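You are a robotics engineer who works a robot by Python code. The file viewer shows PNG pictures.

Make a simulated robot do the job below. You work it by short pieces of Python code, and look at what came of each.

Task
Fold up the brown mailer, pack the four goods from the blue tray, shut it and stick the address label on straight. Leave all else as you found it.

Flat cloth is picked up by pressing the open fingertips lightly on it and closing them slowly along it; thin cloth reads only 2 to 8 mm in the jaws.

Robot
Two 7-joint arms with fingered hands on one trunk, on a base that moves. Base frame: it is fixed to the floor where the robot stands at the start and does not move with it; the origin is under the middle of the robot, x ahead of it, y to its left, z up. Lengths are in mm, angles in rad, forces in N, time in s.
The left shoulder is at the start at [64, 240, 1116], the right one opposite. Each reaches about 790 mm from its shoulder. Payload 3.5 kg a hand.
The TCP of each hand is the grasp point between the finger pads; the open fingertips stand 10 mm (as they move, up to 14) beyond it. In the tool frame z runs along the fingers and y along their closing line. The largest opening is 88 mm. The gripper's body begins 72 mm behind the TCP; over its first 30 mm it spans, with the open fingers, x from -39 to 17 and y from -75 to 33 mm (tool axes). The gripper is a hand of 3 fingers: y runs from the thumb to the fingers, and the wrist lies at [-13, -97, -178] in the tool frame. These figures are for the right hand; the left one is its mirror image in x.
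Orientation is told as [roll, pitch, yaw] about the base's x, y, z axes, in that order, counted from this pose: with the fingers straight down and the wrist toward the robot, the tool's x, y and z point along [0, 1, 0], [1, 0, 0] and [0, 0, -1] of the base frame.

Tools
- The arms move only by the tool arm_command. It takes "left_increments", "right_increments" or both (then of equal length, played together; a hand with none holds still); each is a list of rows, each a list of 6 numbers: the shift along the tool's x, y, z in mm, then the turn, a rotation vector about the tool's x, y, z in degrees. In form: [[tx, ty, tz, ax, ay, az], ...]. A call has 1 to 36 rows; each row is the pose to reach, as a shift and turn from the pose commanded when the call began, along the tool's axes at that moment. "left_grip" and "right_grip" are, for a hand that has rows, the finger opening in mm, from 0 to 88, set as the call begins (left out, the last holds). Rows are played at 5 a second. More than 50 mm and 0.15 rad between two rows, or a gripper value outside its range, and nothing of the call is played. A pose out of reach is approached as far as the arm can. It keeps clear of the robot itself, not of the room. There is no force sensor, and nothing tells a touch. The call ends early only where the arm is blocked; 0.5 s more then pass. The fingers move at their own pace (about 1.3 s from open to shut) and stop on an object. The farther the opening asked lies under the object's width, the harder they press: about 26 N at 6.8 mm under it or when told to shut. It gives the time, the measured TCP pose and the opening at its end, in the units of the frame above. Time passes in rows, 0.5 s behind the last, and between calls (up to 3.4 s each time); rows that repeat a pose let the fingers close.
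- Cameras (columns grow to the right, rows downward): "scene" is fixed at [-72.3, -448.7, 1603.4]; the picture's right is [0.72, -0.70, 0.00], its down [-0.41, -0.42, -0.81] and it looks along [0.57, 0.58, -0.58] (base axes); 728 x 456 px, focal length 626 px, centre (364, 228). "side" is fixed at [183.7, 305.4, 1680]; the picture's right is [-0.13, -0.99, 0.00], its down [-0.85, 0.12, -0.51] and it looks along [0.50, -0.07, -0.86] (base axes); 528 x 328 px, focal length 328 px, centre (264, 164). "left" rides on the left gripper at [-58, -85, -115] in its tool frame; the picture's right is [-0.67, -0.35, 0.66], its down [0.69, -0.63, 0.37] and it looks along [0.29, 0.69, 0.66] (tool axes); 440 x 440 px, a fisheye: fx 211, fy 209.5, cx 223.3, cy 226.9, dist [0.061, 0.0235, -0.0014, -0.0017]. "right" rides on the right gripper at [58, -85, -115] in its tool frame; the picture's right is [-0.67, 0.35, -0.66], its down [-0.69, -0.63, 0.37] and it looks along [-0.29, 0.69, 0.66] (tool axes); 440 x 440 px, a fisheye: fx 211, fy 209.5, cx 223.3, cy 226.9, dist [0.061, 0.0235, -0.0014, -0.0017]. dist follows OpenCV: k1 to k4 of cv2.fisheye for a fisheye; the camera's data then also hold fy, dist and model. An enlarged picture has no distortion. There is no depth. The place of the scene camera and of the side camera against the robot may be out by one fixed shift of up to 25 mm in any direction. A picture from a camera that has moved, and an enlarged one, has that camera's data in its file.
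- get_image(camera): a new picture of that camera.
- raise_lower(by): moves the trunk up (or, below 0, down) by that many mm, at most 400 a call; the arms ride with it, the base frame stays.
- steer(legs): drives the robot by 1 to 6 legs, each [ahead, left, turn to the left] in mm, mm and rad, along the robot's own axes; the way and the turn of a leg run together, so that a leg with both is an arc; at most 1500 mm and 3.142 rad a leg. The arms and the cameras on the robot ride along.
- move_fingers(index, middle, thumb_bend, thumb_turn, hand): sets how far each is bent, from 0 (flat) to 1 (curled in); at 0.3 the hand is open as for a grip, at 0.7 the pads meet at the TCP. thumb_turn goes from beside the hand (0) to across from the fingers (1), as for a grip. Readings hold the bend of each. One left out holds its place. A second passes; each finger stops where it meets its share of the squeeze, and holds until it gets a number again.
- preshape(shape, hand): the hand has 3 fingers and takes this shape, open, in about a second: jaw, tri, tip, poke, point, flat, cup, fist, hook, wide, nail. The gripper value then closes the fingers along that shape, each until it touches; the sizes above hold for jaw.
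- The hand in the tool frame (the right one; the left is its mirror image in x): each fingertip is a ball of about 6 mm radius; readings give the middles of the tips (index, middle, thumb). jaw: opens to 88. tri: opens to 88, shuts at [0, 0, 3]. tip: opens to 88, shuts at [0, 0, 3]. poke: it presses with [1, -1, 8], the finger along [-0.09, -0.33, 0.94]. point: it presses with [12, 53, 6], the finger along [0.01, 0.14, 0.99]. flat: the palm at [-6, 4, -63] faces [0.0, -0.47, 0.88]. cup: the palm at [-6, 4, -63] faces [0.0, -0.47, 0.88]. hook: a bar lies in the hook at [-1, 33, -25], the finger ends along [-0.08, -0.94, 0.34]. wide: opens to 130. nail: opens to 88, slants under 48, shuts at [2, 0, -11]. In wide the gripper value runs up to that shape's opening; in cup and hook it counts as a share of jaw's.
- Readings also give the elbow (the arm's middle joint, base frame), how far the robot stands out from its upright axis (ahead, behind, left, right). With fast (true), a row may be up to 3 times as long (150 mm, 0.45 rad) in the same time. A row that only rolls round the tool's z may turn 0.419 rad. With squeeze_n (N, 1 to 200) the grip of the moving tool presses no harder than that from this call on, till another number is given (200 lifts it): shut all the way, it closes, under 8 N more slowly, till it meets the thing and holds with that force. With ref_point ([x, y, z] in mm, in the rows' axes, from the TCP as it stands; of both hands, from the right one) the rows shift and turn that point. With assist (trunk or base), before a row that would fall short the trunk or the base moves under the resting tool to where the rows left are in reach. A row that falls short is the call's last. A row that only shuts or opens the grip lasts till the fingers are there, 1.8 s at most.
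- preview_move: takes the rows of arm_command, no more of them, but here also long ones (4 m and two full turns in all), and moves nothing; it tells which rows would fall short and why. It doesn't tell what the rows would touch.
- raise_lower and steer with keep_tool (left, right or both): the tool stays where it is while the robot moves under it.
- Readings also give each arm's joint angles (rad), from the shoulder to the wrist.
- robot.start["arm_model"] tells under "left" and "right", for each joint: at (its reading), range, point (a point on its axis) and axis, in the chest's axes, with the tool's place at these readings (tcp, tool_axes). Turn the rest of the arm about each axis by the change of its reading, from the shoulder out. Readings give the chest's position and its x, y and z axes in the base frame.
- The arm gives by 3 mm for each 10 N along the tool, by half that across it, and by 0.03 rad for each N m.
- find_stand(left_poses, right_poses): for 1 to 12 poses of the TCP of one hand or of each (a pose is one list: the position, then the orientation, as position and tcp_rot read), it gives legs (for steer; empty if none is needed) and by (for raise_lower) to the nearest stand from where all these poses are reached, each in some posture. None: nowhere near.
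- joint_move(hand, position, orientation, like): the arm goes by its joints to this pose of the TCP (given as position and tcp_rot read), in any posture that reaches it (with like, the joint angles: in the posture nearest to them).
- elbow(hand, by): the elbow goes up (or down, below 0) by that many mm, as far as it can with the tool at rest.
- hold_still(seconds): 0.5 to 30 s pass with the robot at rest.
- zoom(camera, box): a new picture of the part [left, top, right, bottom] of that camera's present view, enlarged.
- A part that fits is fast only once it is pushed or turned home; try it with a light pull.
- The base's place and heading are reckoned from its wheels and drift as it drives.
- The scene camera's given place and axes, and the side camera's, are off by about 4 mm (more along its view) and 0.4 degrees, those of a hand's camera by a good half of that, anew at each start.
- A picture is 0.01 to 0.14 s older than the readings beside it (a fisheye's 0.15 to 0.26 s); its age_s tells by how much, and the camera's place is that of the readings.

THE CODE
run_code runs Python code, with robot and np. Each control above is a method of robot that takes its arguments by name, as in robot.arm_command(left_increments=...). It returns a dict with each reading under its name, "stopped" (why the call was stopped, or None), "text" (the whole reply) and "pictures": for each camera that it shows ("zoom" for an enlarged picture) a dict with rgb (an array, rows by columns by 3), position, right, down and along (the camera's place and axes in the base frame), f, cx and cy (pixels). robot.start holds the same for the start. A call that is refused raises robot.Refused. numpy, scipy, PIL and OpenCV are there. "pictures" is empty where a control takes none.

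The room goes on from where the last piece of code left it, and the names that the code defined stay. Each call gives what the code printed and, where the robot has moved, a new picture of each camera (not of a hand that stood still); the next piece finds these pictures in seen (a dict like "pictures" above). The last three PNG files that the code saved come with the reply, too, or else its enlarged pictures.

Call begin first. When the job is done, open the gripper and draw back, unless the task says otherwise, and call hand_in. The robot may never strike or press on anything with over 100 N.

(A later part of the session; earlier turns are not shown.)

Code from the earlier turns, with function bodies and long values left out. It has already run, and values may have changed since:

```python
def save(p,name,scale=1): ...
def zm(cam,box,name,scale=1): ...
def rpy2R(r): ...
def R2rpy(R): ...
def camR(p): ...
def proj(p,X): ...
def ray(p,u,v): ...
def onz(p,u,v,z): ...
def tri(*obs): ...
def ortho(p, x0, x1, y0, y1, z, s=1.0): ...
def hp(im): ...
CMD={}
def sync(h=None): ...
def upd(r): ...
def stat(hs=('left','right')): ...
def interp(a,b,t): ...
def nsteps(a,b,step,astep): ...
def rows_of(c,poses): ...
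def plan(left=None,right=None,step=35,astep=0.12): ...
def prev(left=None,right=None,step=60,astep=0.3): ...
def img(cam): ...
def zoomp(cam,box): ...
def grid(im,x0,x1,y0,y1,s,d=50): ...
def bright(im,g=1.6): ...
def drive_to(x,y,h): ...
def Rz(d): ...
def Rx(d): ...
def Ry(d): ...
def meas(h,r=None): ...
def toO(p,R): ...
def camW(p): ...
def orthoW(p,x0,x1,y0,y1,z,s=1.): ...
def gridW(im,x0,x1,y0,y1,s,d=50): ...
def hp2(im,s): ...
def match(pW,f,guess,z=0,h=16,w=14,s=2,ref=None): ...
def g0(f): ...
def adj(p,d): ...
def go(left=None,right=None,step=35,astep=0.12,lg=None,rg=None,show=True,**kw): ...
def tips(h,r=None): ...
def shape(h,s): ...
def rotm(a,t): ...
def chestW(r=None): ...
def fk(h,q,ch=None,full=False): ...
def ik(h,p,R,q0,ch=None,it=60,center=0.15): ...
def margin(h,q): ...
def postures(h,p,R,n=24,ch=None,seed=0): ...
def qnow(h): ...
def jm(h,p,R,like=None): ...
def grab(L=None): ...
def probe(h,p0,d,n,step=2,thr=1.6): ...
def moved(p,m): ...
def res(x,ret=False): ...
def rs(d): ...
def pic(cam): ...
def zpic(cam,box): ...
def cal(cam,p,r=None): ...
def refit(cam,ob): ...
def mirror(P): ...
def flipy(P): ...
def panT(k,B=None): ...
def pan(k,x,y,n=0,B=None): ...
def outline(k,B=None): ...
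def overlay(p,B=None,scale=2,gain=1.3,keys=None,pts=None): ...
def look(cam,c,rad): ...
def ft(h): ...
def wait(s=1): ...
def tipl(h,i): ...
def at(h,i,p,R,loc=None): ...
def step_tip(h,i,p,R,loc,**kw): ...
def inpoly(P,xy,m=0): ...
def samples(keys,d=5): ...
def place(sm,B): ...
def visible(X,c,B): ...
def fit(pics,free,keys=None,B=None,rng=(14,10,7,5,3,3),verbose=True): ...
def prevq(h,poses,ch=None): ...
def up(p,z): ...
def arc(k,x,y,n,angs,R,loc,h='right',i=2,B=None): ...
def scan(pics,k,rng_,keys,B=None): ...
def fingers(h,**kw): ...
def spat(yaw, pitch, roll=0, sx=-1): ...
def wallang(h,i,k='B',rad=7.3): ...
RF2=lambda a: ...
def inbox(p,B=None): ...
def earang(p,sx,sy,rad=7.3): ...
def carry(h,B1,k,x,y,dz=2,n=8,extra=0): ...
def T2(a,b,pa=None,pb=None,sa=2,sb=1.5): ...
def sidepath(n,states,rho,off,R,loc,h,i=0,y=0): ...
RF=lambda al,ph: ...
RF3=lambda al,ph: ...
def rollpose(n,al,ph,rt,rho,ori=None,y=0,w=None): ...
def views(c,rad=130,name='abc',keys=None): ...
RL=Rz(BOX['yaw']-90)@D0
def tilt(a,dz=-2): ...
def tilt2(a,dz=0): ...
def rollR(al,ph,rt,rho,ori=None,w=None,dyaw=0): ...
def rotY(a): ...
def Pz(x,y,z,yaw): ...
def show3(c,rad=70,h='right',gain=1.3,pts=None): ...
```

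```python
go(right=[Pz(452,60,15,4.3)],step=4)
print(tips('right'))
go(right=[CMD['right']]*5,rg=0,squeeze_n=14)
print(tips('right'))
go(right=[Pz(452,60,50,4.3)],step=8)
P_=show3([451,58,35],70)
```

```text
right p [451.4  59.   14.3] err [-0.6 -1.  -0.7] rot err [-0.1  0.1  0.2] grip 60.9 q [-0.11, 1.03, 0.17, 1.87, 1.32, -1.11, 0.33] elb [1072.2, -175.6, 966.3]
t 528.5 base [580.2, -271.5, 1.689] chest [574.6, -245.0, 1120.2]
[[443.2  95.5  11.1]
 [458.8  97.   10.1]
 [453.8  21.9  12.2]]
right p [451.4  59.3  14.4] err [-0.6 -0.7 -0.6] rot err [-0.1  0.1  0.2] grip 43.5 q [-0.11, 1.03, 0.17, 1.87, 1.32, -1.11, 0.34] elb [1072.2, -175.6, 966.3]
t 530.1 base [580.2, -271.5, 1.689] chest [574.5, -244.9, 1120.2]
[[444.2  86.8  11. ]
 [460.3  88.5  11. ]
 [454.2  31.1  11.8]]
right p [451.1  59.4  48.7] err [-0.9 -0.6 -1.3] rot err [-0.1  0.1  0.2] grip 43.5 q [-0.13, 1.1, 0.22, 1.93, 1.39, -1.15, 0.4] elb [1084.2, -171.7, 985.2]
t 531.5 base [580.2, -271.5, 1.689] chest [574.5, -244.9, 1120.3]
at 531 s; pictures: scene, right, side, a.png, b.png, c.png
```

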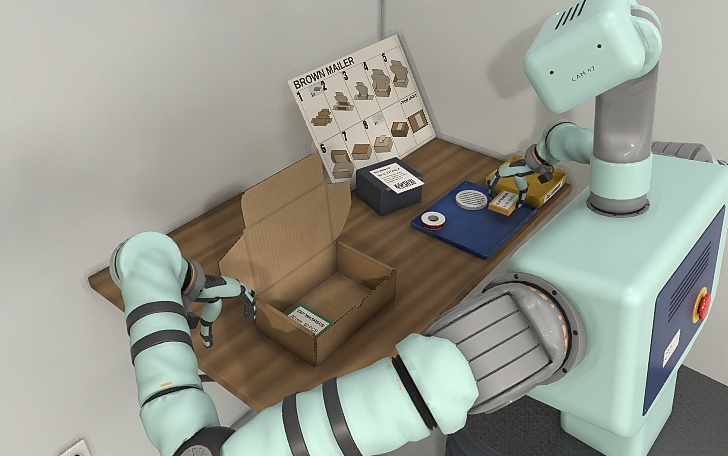

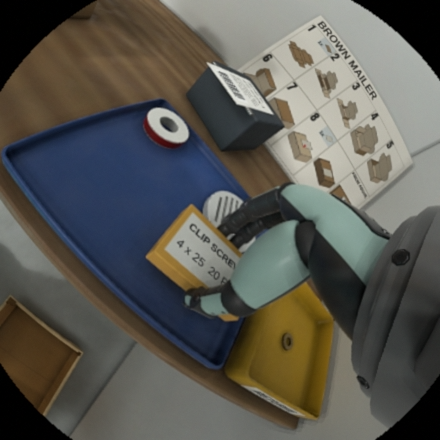

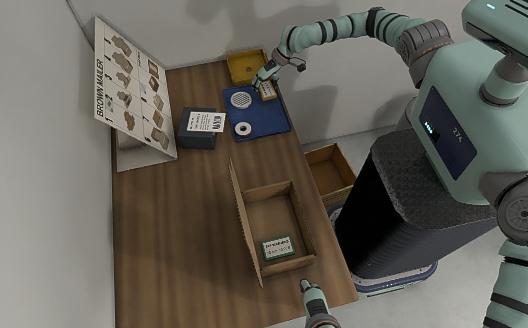

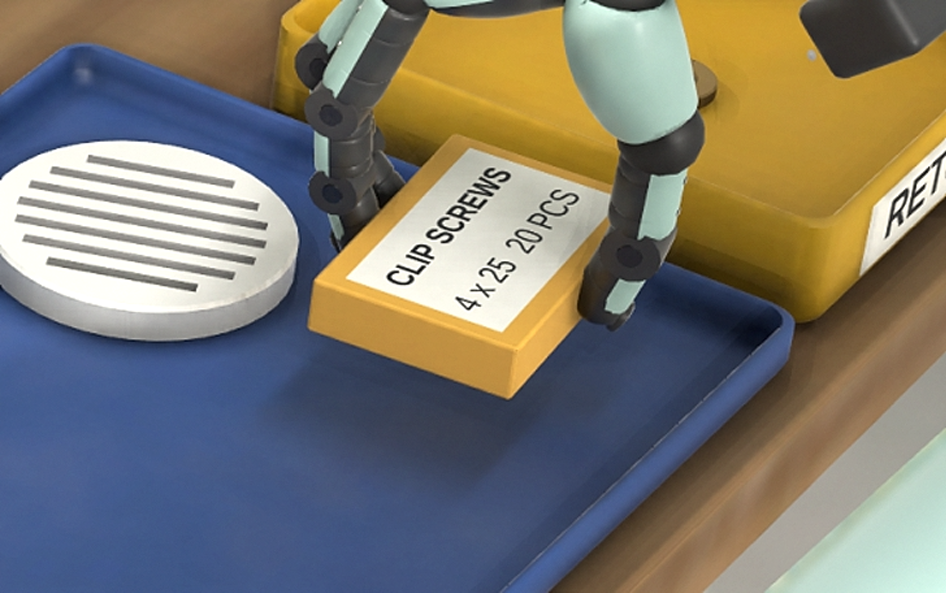

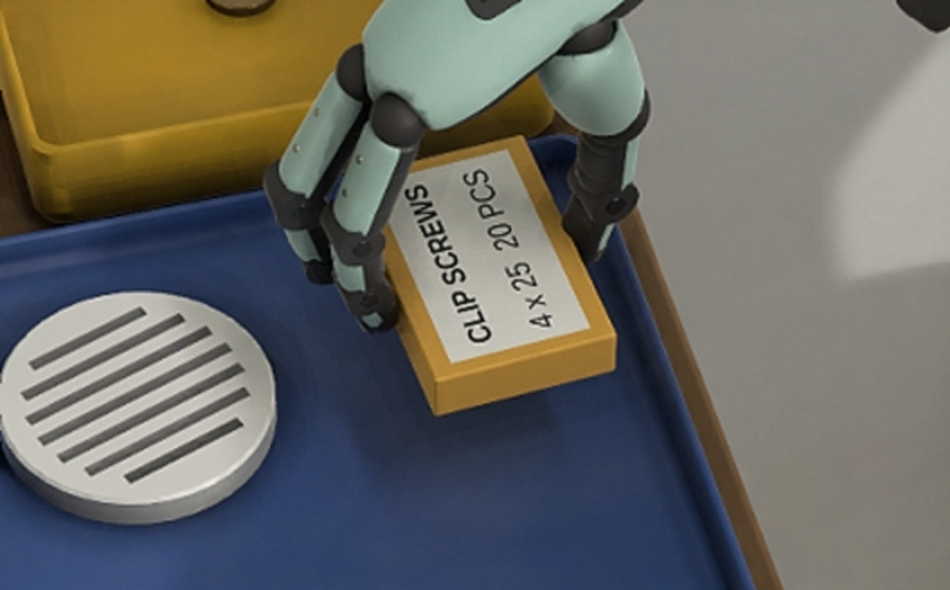

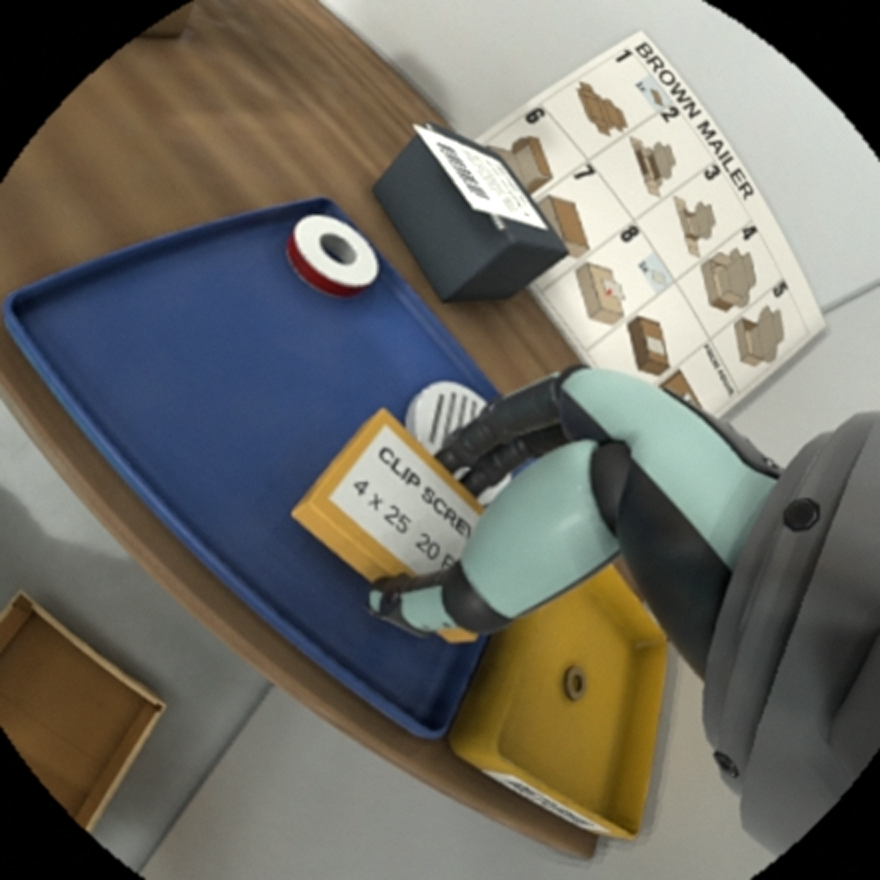

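```python
go(right=[Pz(445,68,125,12)],step=25)
go(right=[Pz(150,140,125,70),Pz(-91,172,125,90)],step=30)
go(right=[Pz(-91,172,45,90)],step=15)
go(right=[Pz(-91,172,26,90)],step=4)
P_=show3([-90,170,35],100)
```

```text
right p [443.3  65.2 124.2] err [-1.7 -2.8 -0.8] rot err [-0.4 -0.1 -0.1] grip 43.3 q [-0.12, 1.27, 0.34, 1.96, 1.67, -1.26, 0.35] elb [1099.7, -154.3, 1033.6]
t 532.7 base [580.2, -271.5, 1.689] chest [575.1, -245.7, 1119.7]
right p [-92.9 171.6 125.4] err [-1.9 -0.4  0.4] rot err [-0.3  0.2 -0.2] grip 43.3 q [1.25, 0.28, -0.74, 1.31, 1.78, -1.59, -0.12] elb [771.3, 111.3, 995.9]
t 537.3 base [580.2, -271.5, 1.689] chest [573.3, -244.5, 1120.4]
right p [-91.1 171.3  46.2] err [-0.1 -0.7  1.2] rot err [-0.2  0.3 -0.2] grip 43.2 q [1.13, 0.22, -0.76, 1.21, 1.65, -1.46, -0.3] elb [764.1, 89.3, 957.6]
t 539.8 base [580.2, -271.5, 1.689] chest [572.9, -244.6, 1120.4]
right p [-90.2 169.2  27.5] err [ 0.8 -2.8  1.5] rot err [-0.2  0.3 -0.1] grip 43.2 q [1.1, 0.21, -0.76, 1.18, 1.63, -1.43, -0.35] elb [758.1, 85.2, 950.3]
t 541.2 base [580.2, -271.5, 1.689] chest [572.9, -244.6, 1120.4]
at 541 s; pictures: scene, right, side, a.png, b.png, c.png
```

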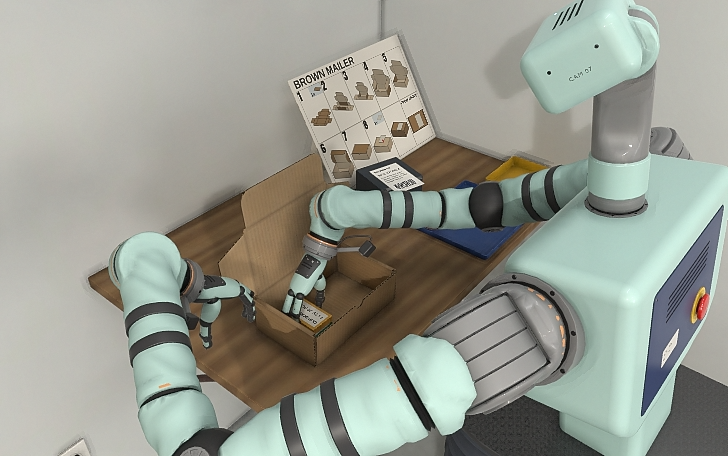

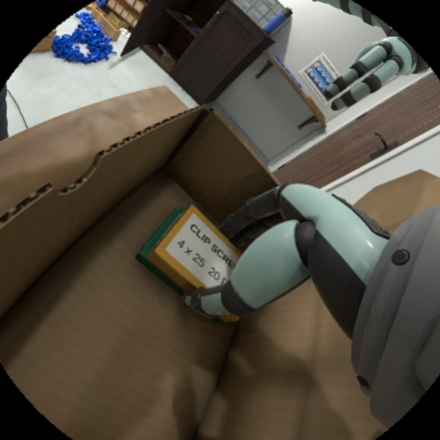

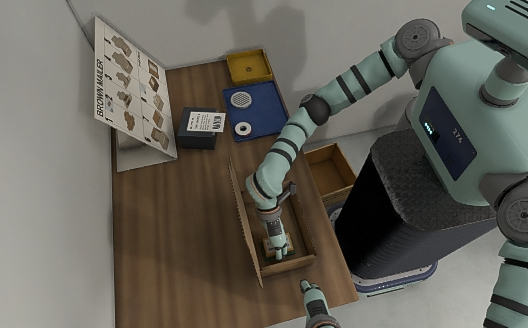

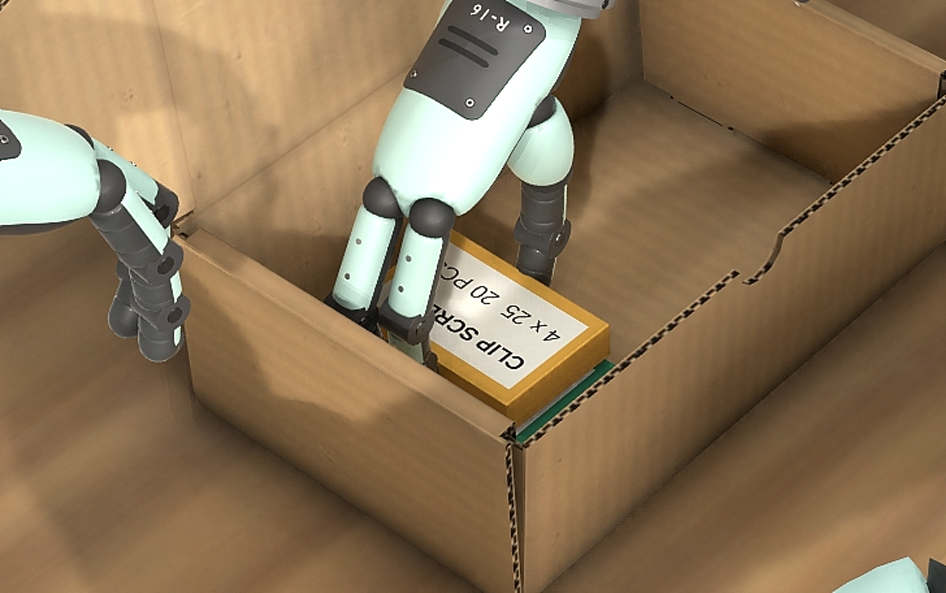

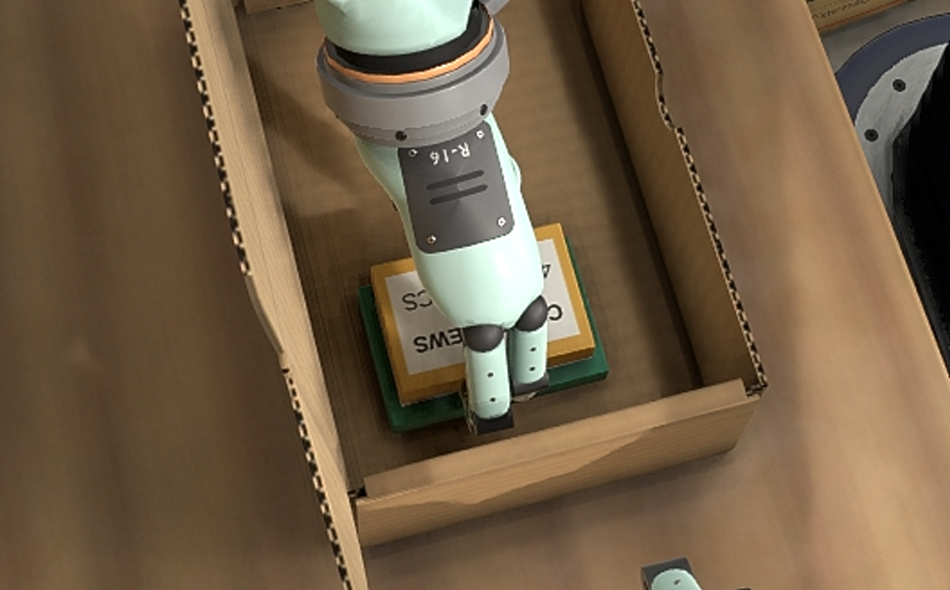

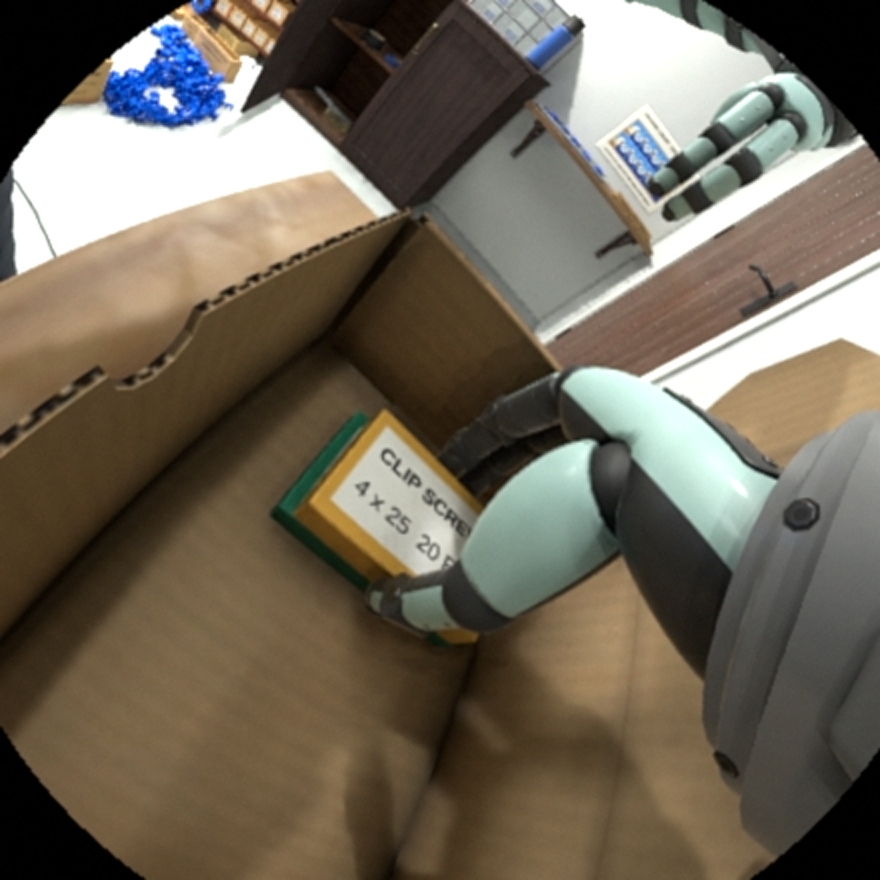

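```python
go(right=[CMD['right']]*4,rg=58)
go(right=[Pz(-91,172,125,90)],step=20)
go(right=[Pz(150,140,125,70),Pz(461,153,105,55),Pz(461,153,45,55)],step=35,rg=88)
go(right=[Pz(461,153,28,55)],step=8)
print(tips('right'))
P_=show3([459,151,20],75)
```

```text
right p [-90.1 169.2  27.7] err [ 0.9 -2.8  1.7] rot err [-0.2  0.3 -0.1] grip 58.4 q [1.1, 0.21, -0.76, 1.18, 1.63, -1.43, -0.35] elb [758.1, 85.2, 950.3]
t 543.0 base [580.2, -271.5, 1.689] chest [572.9, -244.6, 1120.4]
right p [-90.7 171.3 125.4] err [ 0.3 -0.7  0.4] rot err [-0.3  0.2  0.1] grip 58.5 q [1.25, 0.28, -0.74, 1.32, 1.78, -1.59, -0.13] elb [769.1, 110.1, 1000.7]
t 544.4 base [580.2, -271.5, 1.689] chest [572.9, -244.6, 1120.4]
right p [461.2 152.2  45. ] err [ 0.2 -0.8 -0. ] rot err [-0.4  0.3  0. ] grip 82.8 q [0.55, 1.07, -0.13, 1.14, 2.13, -1.61, -0.72] elb [1041.7, -23.4, 992.9]
t 549.2 base [580.2, -271.5, 1.689] chest [575.4, -245.1, 1120.8]
right p [459.4 152.3  27.5] err [-1.6 -0.7 -0.5] rot err [-0.3  0.4  0. ] grip 82.8 q [0.55, 1.04, -0.13, 1.11, 2.11, -1.59, -0.77] elb [1037.7, -24.1, 981.7]
t 550.2 base [580.2, -271.5, 1.689] chest [575.4, -244.9, 1120.8]
[[415.7 175.6  26. ]
 [424.8 189.3  23.8]
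 [500.3 123.4  26.8]]
at 550 s; pictures: scene, right, side, a.png, b.png, c.png
```

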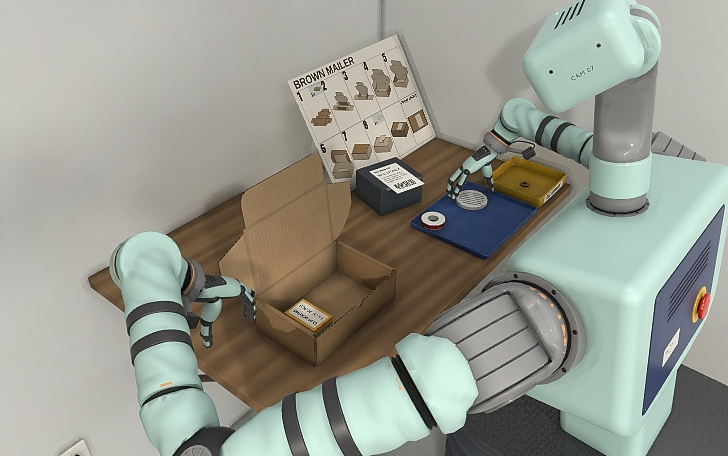

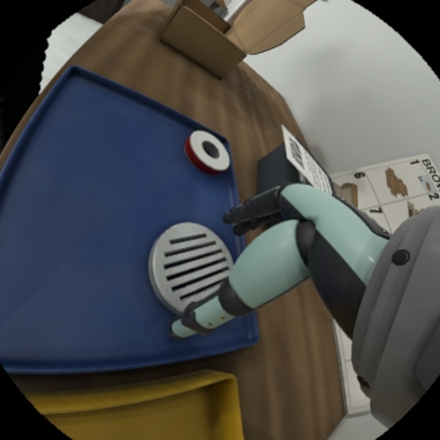

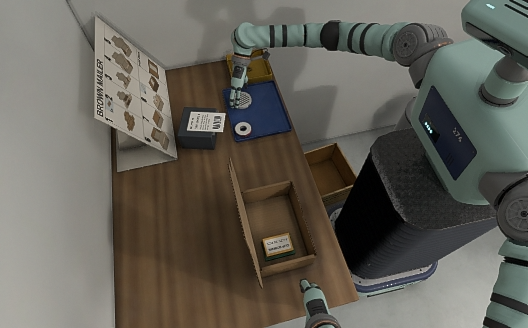

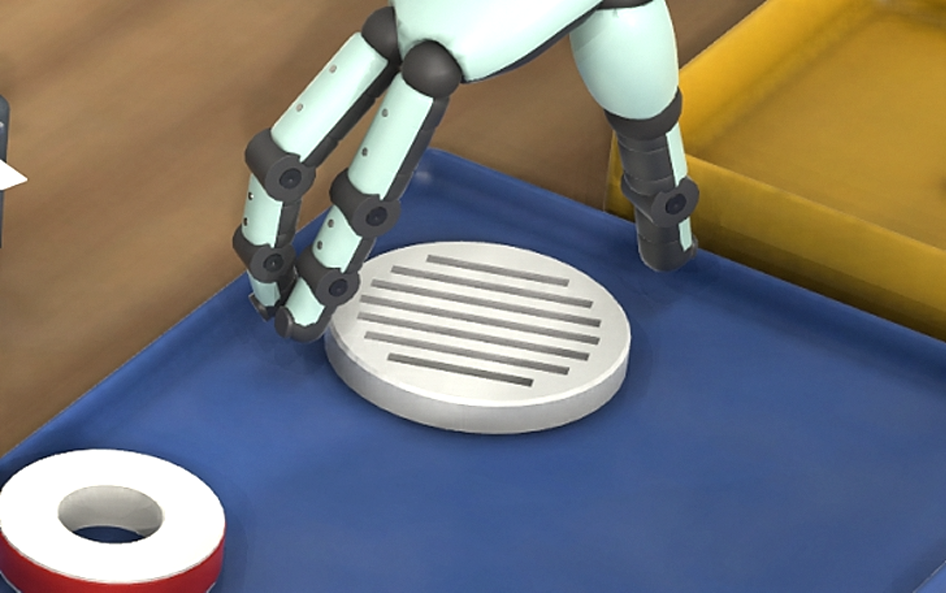

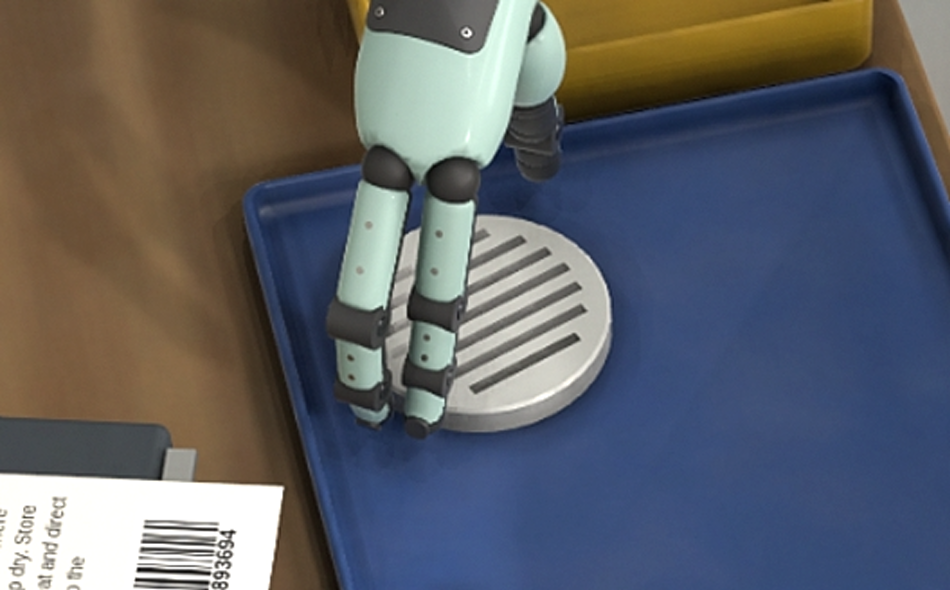

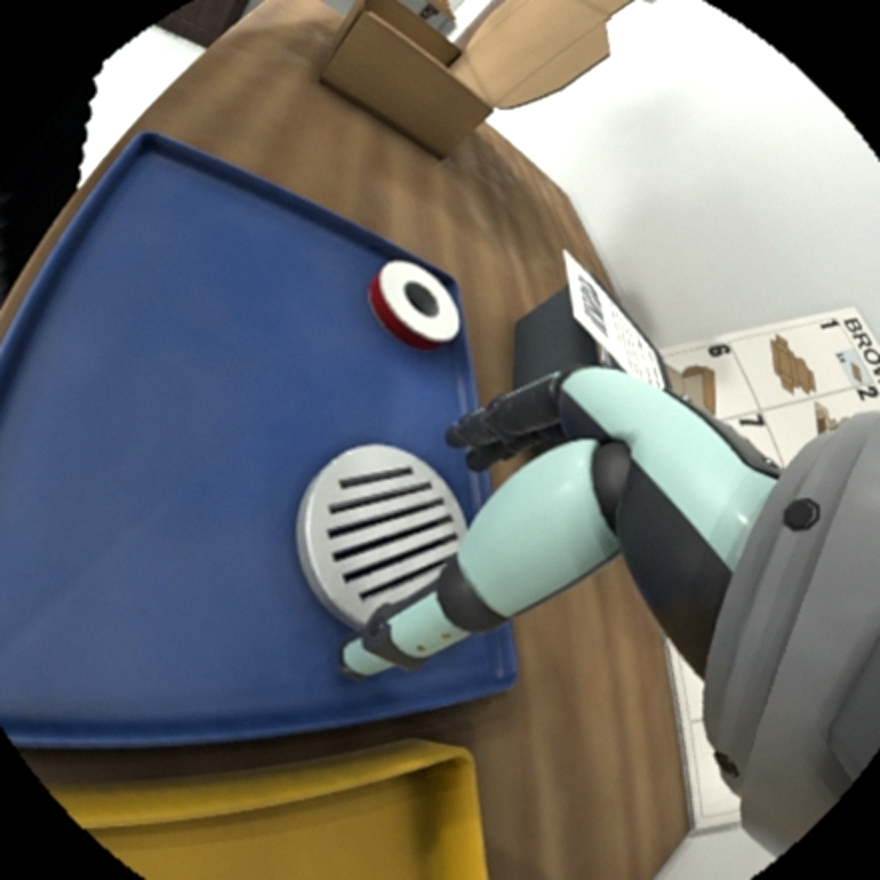

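```python
go(right=[Pz(460.3,151.5,11.5,55)],step=4)
print(tips('right'))
go(right=[CMD['right']]*5,rg=0,squeeze_n=16)
print(tips('right'))
go(right=[Pz(460.3,151.5,45,55)],step=7)
P_=show3([459,151,30],75)
```

```text
right p [458.9 151.   13. ] err [-1.4 -0.5  1.5] rot err [-0.1  0.5 -0. ] grip 82.8 q [0.54, 1.01, -0.13, 1.08, 2.09, -1.57, -0.81] elb [1031.0, -23.8, 974.6]
t 551.5 base [580.2, -271.5, 1.689] chest [575.4, -244.3, 1121.5]
[[415.2 174.4  11.7]
 [423.  188.8   9.7]
 [499.7 122.   12.1]]
right p [458.8 151.3  13.3] err [-1.5 -0.2  1.8] rot err [0.  0.5 0. ] grip 71.9 q [0.54, 1.01, -0.13, 1.08, 2.09, -1.57, -0.81] elb [1031.0, -23.8, 974.6]
t 553.2 base [580.2, -271.5, 1.689] chest [575.3, -244.2, 1121.4]
[[421.6 171.1   9.6]
 [428.9 182.4  10.1]
 [490.7 128.9   9.7]]
right p [459.6 150.   44.9] err [-0.7 -1.5 -0.1] rot err [-0.3  0.2 -0. ] grip 69.9 q [0.54, 1.07, -0.13, 1.16, 2.13, -1.61, -0.72] elb [1041.9, -28.2, 988.8]
t 554.7 base [580.2, -271.5, 1.689] chest [574.4, -245.3, 1120.5]
at 555 s; pictures: scene, right, side, a.png, b.png, c.png
```

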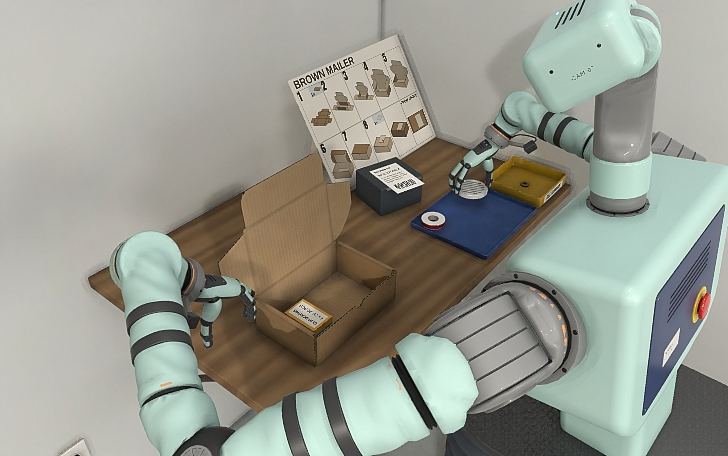

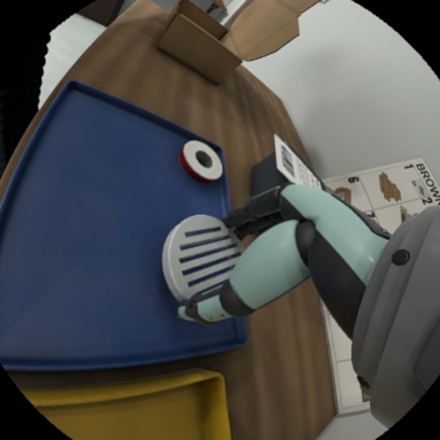

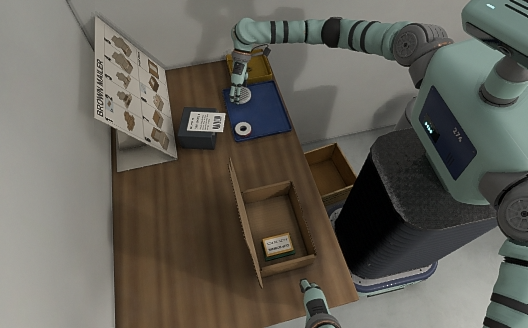

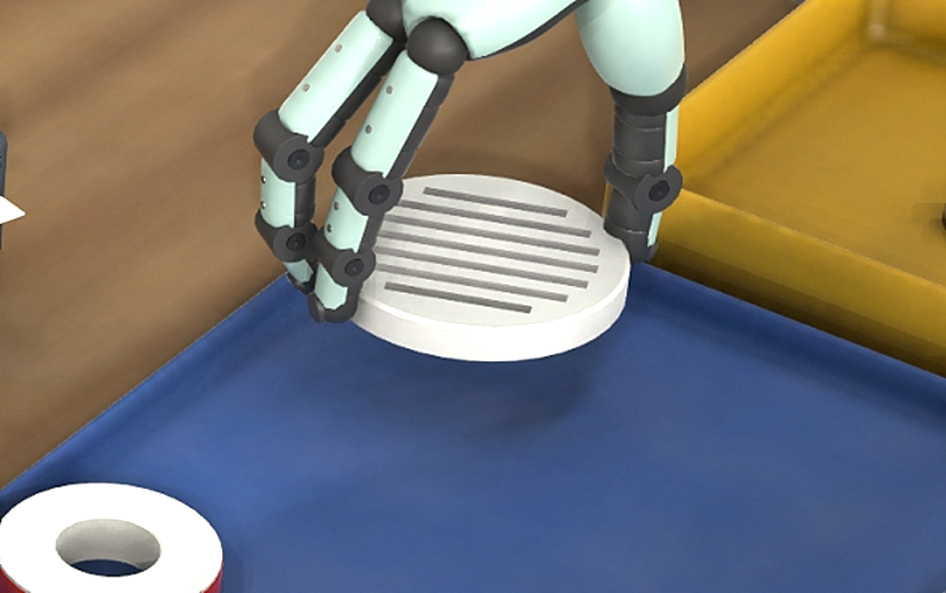

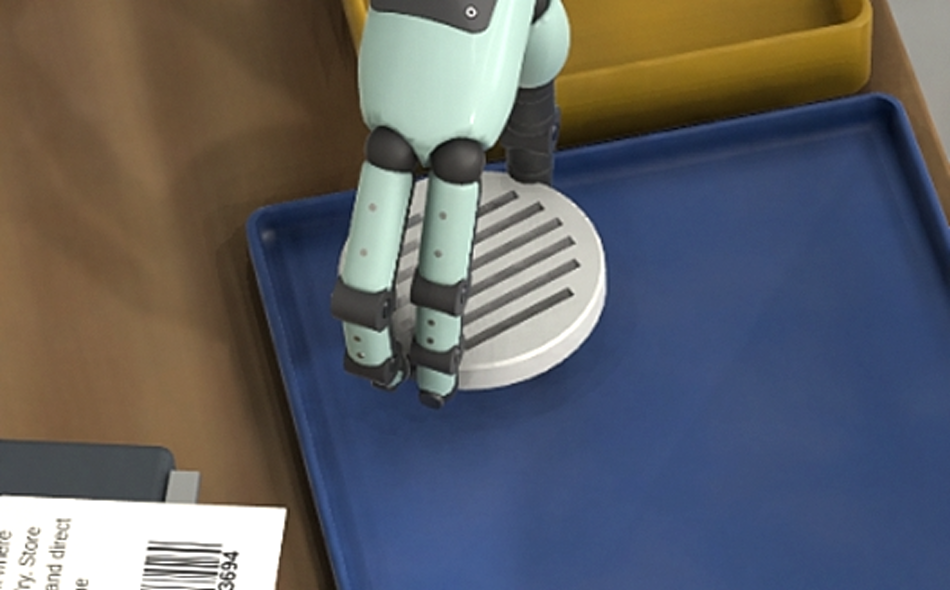

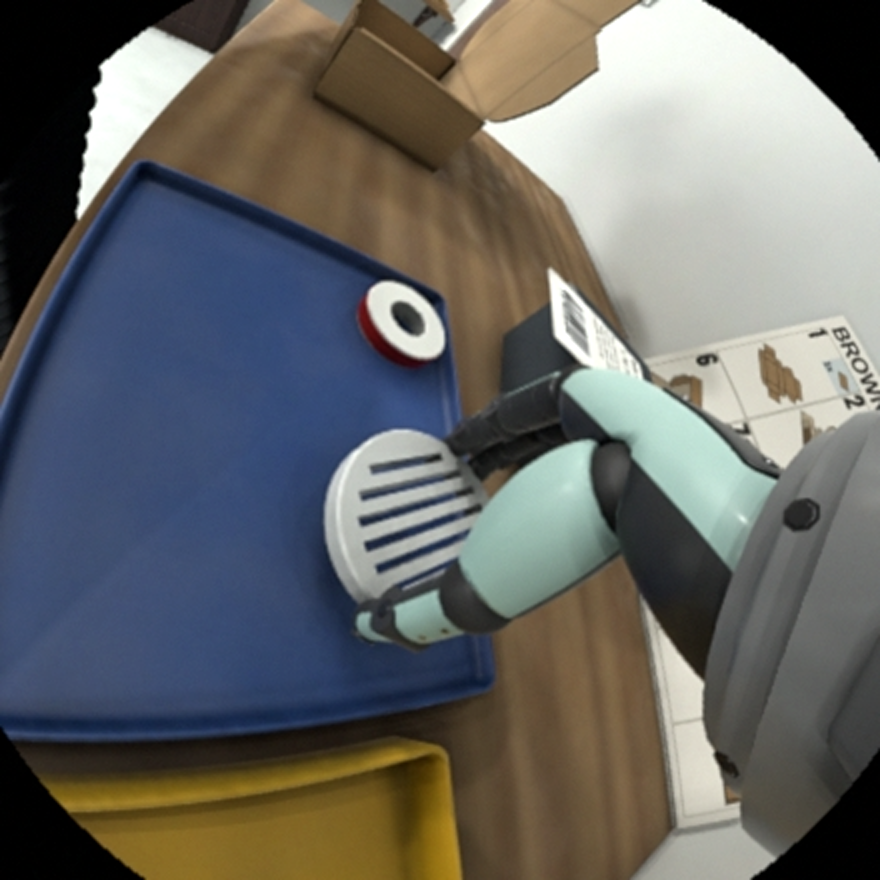

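```python
go(right=[Pz(455,145,125,55)],step=20)
go(right=[Pz(200,140,125,55),Pz(-1,173,125,55)],step=28)
go(right=[Pz(-1,173,30,55)],step=12)
go(right=[Pz(-1,173,12,55)],step=4)
P_=show3([-10,170,35],100)
```

```text
right p [455.1 143.7 124.8] err [ 0.1 -1.3 -0.2] rot err [-0.4  0.2  0. ] grip 69.1 q [0.55, 1.22, -0.1, 1.31, 2.26, -1.68, -0.54] elb [1064.0, -34.9, 1029.6]
t 556.0 base [580.2, -271.5, 1.689] chest [574.3, -245.4, 1120.5]
right p [ -3.7 174.  126.3] err [-2.7  1.   1.3] rot err [-0.4  0.1 -0. ] grip 68.6 q [1.08, 0.55, -0.73, 1.74, 1.45, -1.54, 0.57] elb [863.1, 98.3, 980.1]
t 560.7 base [580.2, -271.5, 1.689] chest [573.4, -245.0, 1121.4]
right p [ -2.2 170.5  29.1] err [-1.2 -2.5 -0.9] rot err [-0.4  0.1  0.1] grip 68.5 q [0.92, 0.48, -0.78, 1.63, 1.25, -1.33, 0.38] elb [863.4, 64.4, 928.4]
t 562.7 base [580.2, -271.5, 1.689] chest [573.3, -245.0, 1121.4]
right p [ -2.5 171.1  13.2] err [-1.5 -1.9  1.2] rot err [-0.4  0.1 -0. ] grip 68.2 q [0.9, 0.47, -0.79, 1.6, 1.22, -1.28, 0.34] elb [857.9, 57.8, 922.3]
t 564.0 base [580.2, -271.5, 1.689] chest [573.4, -245.2, 1121.5]
at 564 s; pictures: scene, right, side, a.png, b.png, c.png
```

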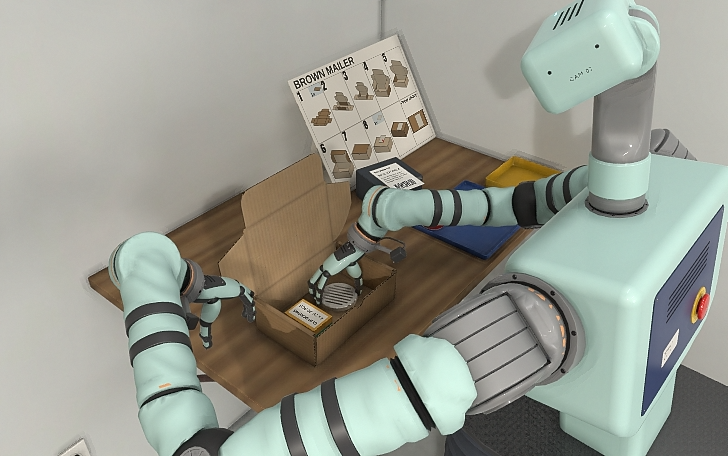

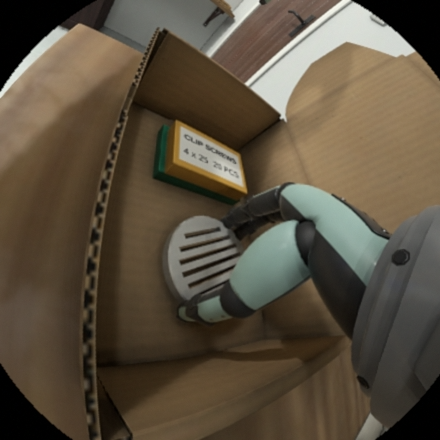

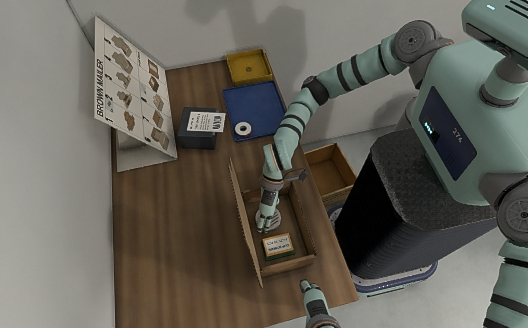

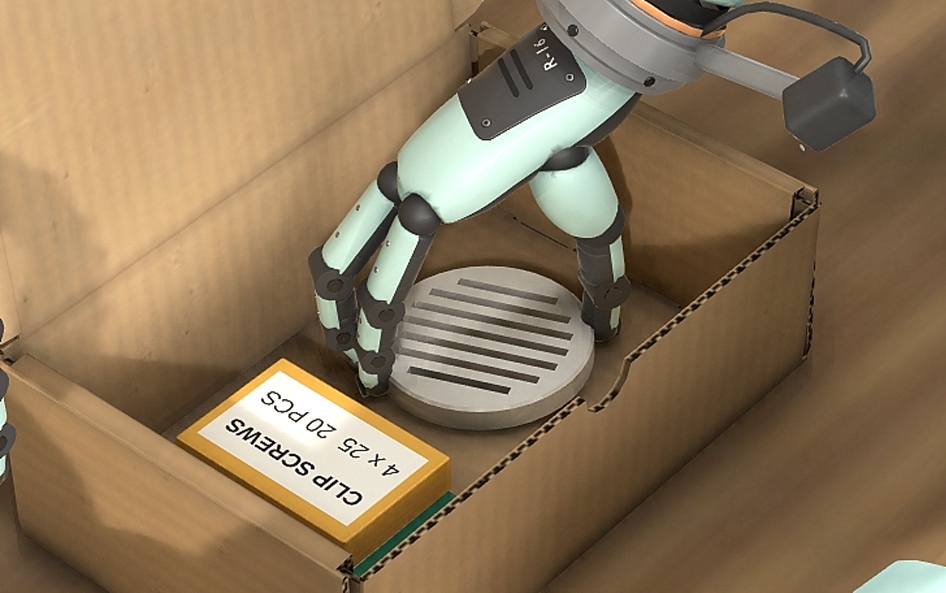

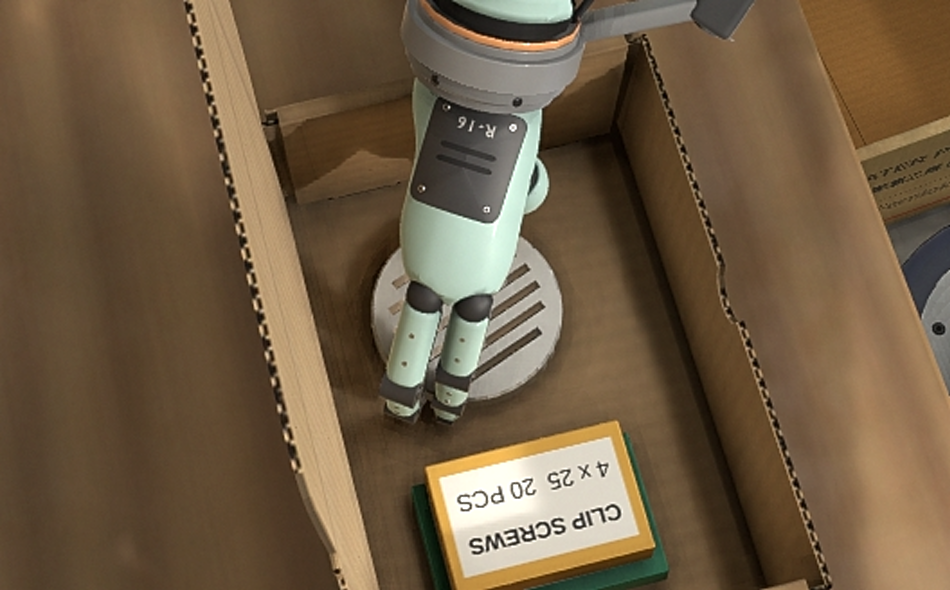

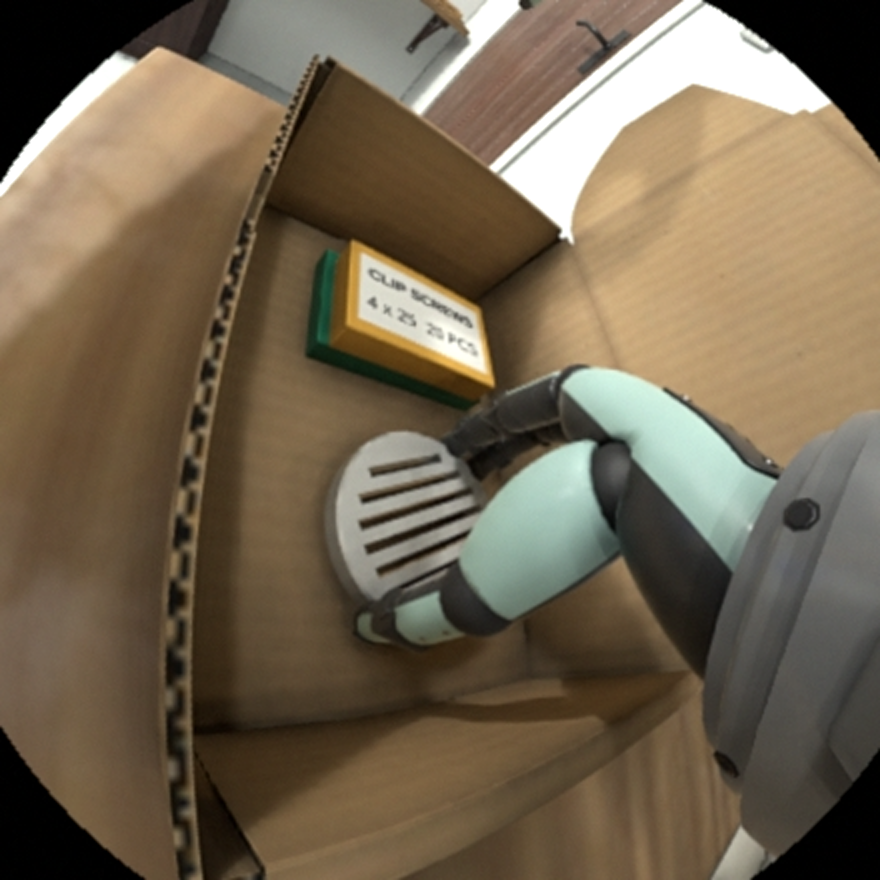

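```python
go(right=[CMD['right']]*4,rg=86)
go(right=[Pz(-1,173,125,55)],step=20)
go(right=[Pz(200,140,125,55),Pz(345,150,120,55)],step=35)
shape('right','tip')
go(right=[CMD['right']]*4,rg=29)
print(ft('right'))
go(right=[Pz(345.5,163.5,34,55)],step=12)
print(tips('right'))
P_=show3([335,170,25],60)
```

```text
right p [ -2.  170.7  12.2] err [-1.  -2.3  0.2] rot err [-0.3  0.2 -0. ] grip 79.1 q [0.9, 0.47, -0.79, 1.6, 1.21, -1.28, 0.34] elb [857.9, 57.8, 922.3]
t 569.8 base [580.2, -271.5, 1.689] chest [573.4, -245.2, 1121.4]
right p [ -1.9 174.  126.7] err [-0.9  1.   1.7] rot err [-0.2  0.2  0. ] grip 79.6 q [1.08, 0.55, -0.73, 1.75, 1.45, -1.54, 0.57] elb [867.2, 97.4, 977.0]
t 571.5 base [580.2, -271.5, 1.689] chest [572.8, -245.4, 1122.4]
right p [344.5 148.8 118.2] err [-0.5 -1.2 -1.8] rot err [-0.3  0.3 -0. ] grip 79.6 q [0.56, 1.16, -0.2, 1.64, 2.07, -1.51, -0.27] elb [1051.7, -27.3, 1014.9]
t 574.6 base [580.2, -271.5, 1.689] chest [575.3, -244.7, 1120.3]
right tip [0.3, 0.9, 0.33, 0.97] [[1.4, 49.9, 3.3], [-8.5, -2.9, -35.2], [0.5, -50.5, 1.2]]
right p [344.4 148.9 118.2] err [-0.6 -1.1 -1.8] rot err [-0.3  0.2 -0. ] grip 29.9 q [0.56, 1.16, -0.2, 1.64, 2.07, -1.51, -0.27] elb [1051.7, -27.3, 1014.9]
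t 577.8 base [580.2, -271.5, 1.689] chest [575.3, -244.7, 1120.3]
([[1.0, 19.8, 3.5], [-8.2, -3.0, -39.4], [-0.2, -21.1, 1.9]], [0.57, 0.93, 0.56, 1.0], 29.9)
right p [343.7 161.2  34.2] err [-1.8 -2.3  0.2] rot err [-0.3  0.3 -0. ] grip 29.9 q [0.52, 0.99, -0.23, 1.49, 1.91, -1.44, -0.44] elb [1028.2, -28.4, 968.0]
t 579.9 base [580.2, -271.5, 1.689] chest [575.2, -244.5, 1119.9]
[[326.9 171.7  30.7]
 [351.1 166.4  73.5]
 [361.1 149.2  32.2]]
at 580 s; pictures: scene, right, side, a.png, b.png, c.png
```

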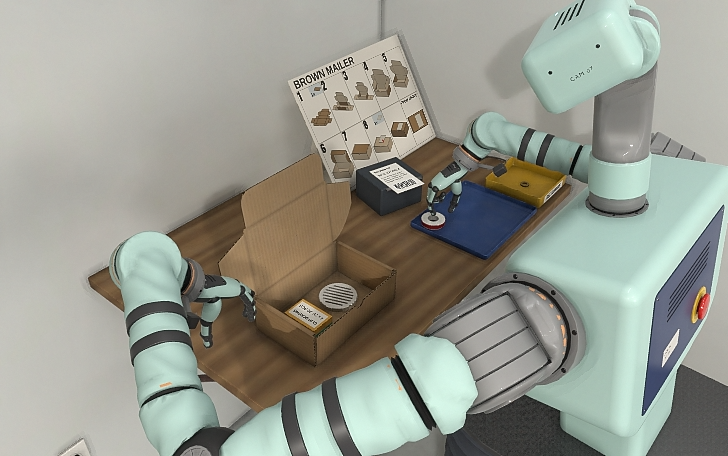

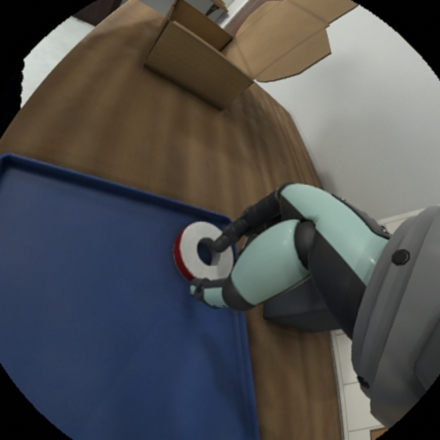

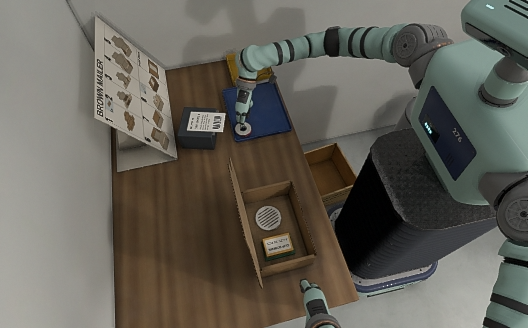

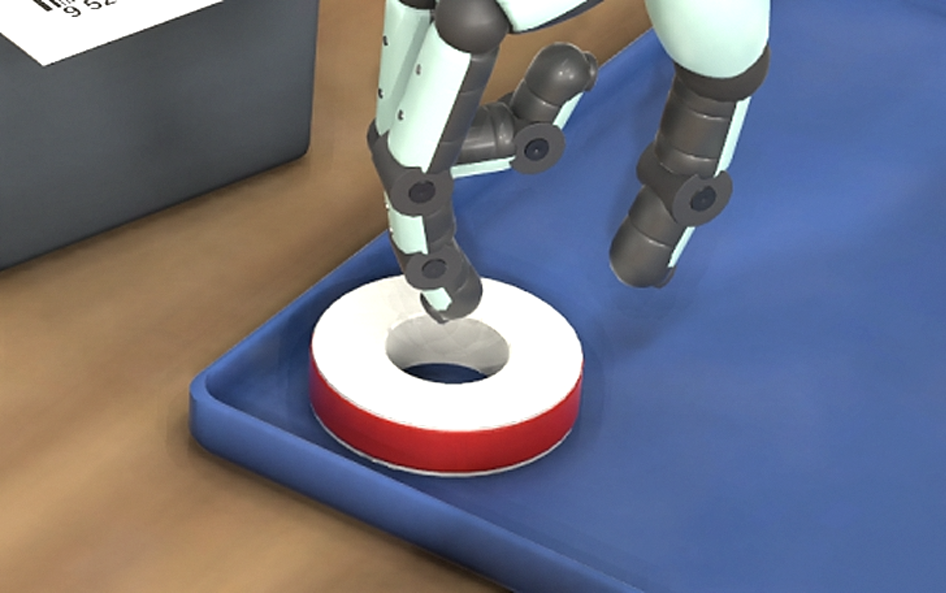

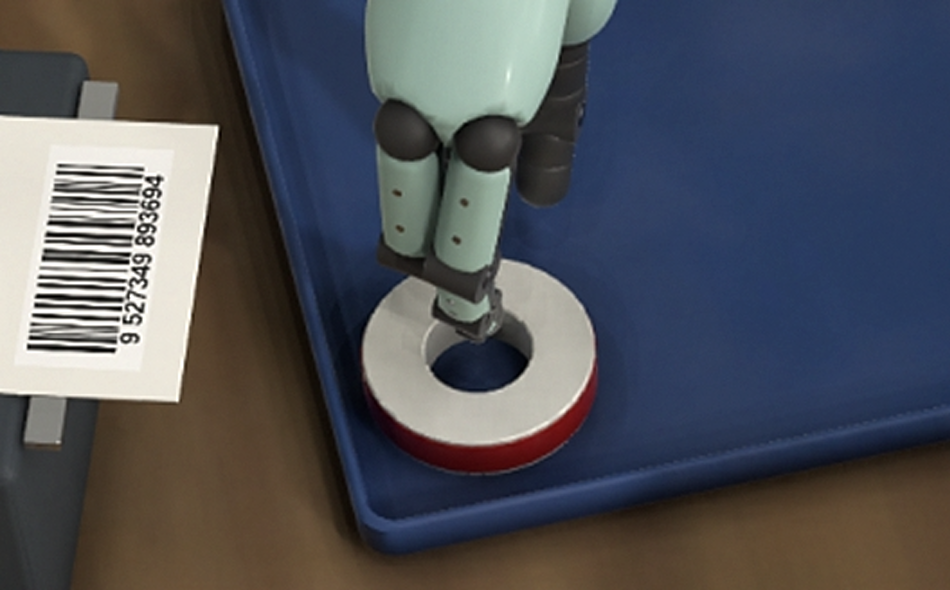

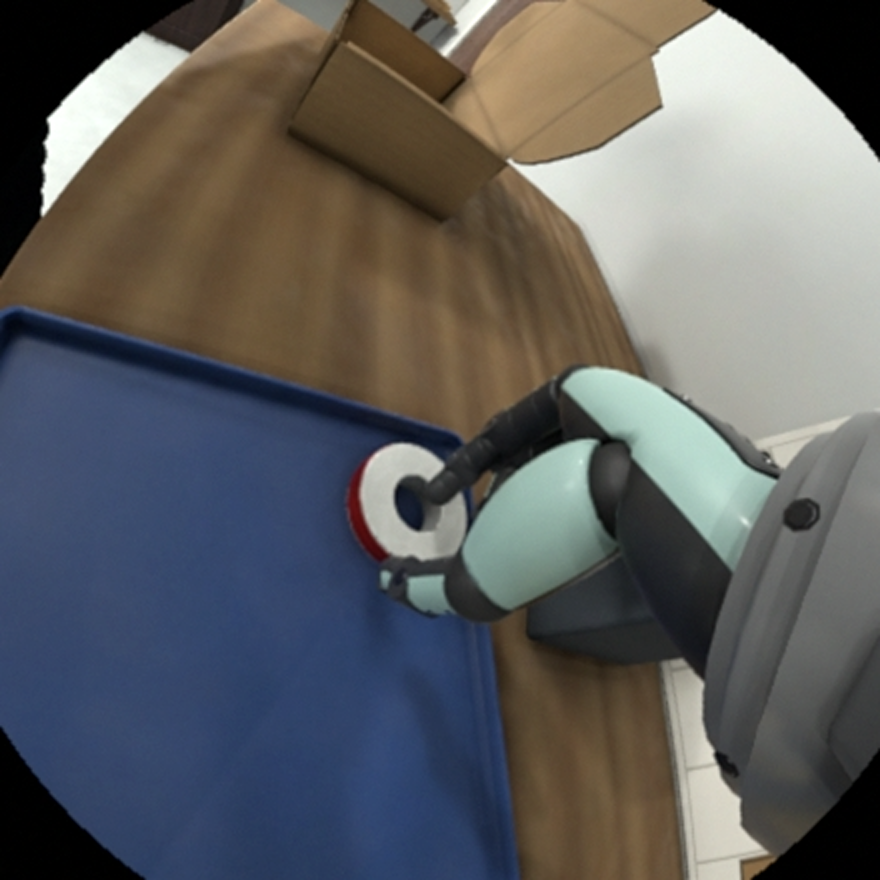

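```python
go(right=[Pz(349,164,26,55),Pz(349,164,14,55)],step=4)
print(tips('right'))
go(right=[CMD['right']]*5,rg=0,squeeze_n=12)
print(tips('right'))
go(right=[Pz(351,162,42,55)],step=6)
P_=show3([335,170,35],60)
```

```text
right p [345.9 162.4  14.4] err [-3.1 -1.6  0.4] rot err [-0.3  0.3 -0. ] grip 29.9 q [0.52, 0.96, -0.23, 1.44, 1.89, -1.41, -0.5] elb [1019.8, -27.3, 953.2]
t 581.5 base [580.2, -271.5, 1.689] chest [575.2, -244.5, 1119.9]
[[329.  172.9  10.9]
 [353.2 167.6  53.7]
 [363.2 150.4  12.4]]
right p [346.4 162.5  14.6] err [-2.6 -1.5  0.6] rot err [-0.3  0.3 -0. ] grip 9.3 q [0.52, 0.96, -0.23, 1.44, 1.89, -1.42, -0.5] elb [1019.8, -27.3, 953.2]
t 584.0 base [580.2, -271.5, 1.689] chest [575.2, -244.6, 1119.9]
[[339.  166.8  11.2]
 [353.1 168.9  63.1]
 [354.4 156.4  12.2]]
right p [349.6 160.8  42.6] err [-1.4 -1.2  0.6] rot err [-0.3  0.2 -0. ] grip 9.6 q [0.52, 1.01, -0.22, 1.49, 1.94, -1.44, -0.44] elb [1030.8, -25.3, 970.9]
t 585.4 base [580.2, -271.5, 1.689] chest [575.2, -244.6, 1119.9]
at 585 s; pictures: scene, right, side, a.png, b.png, c.png
```

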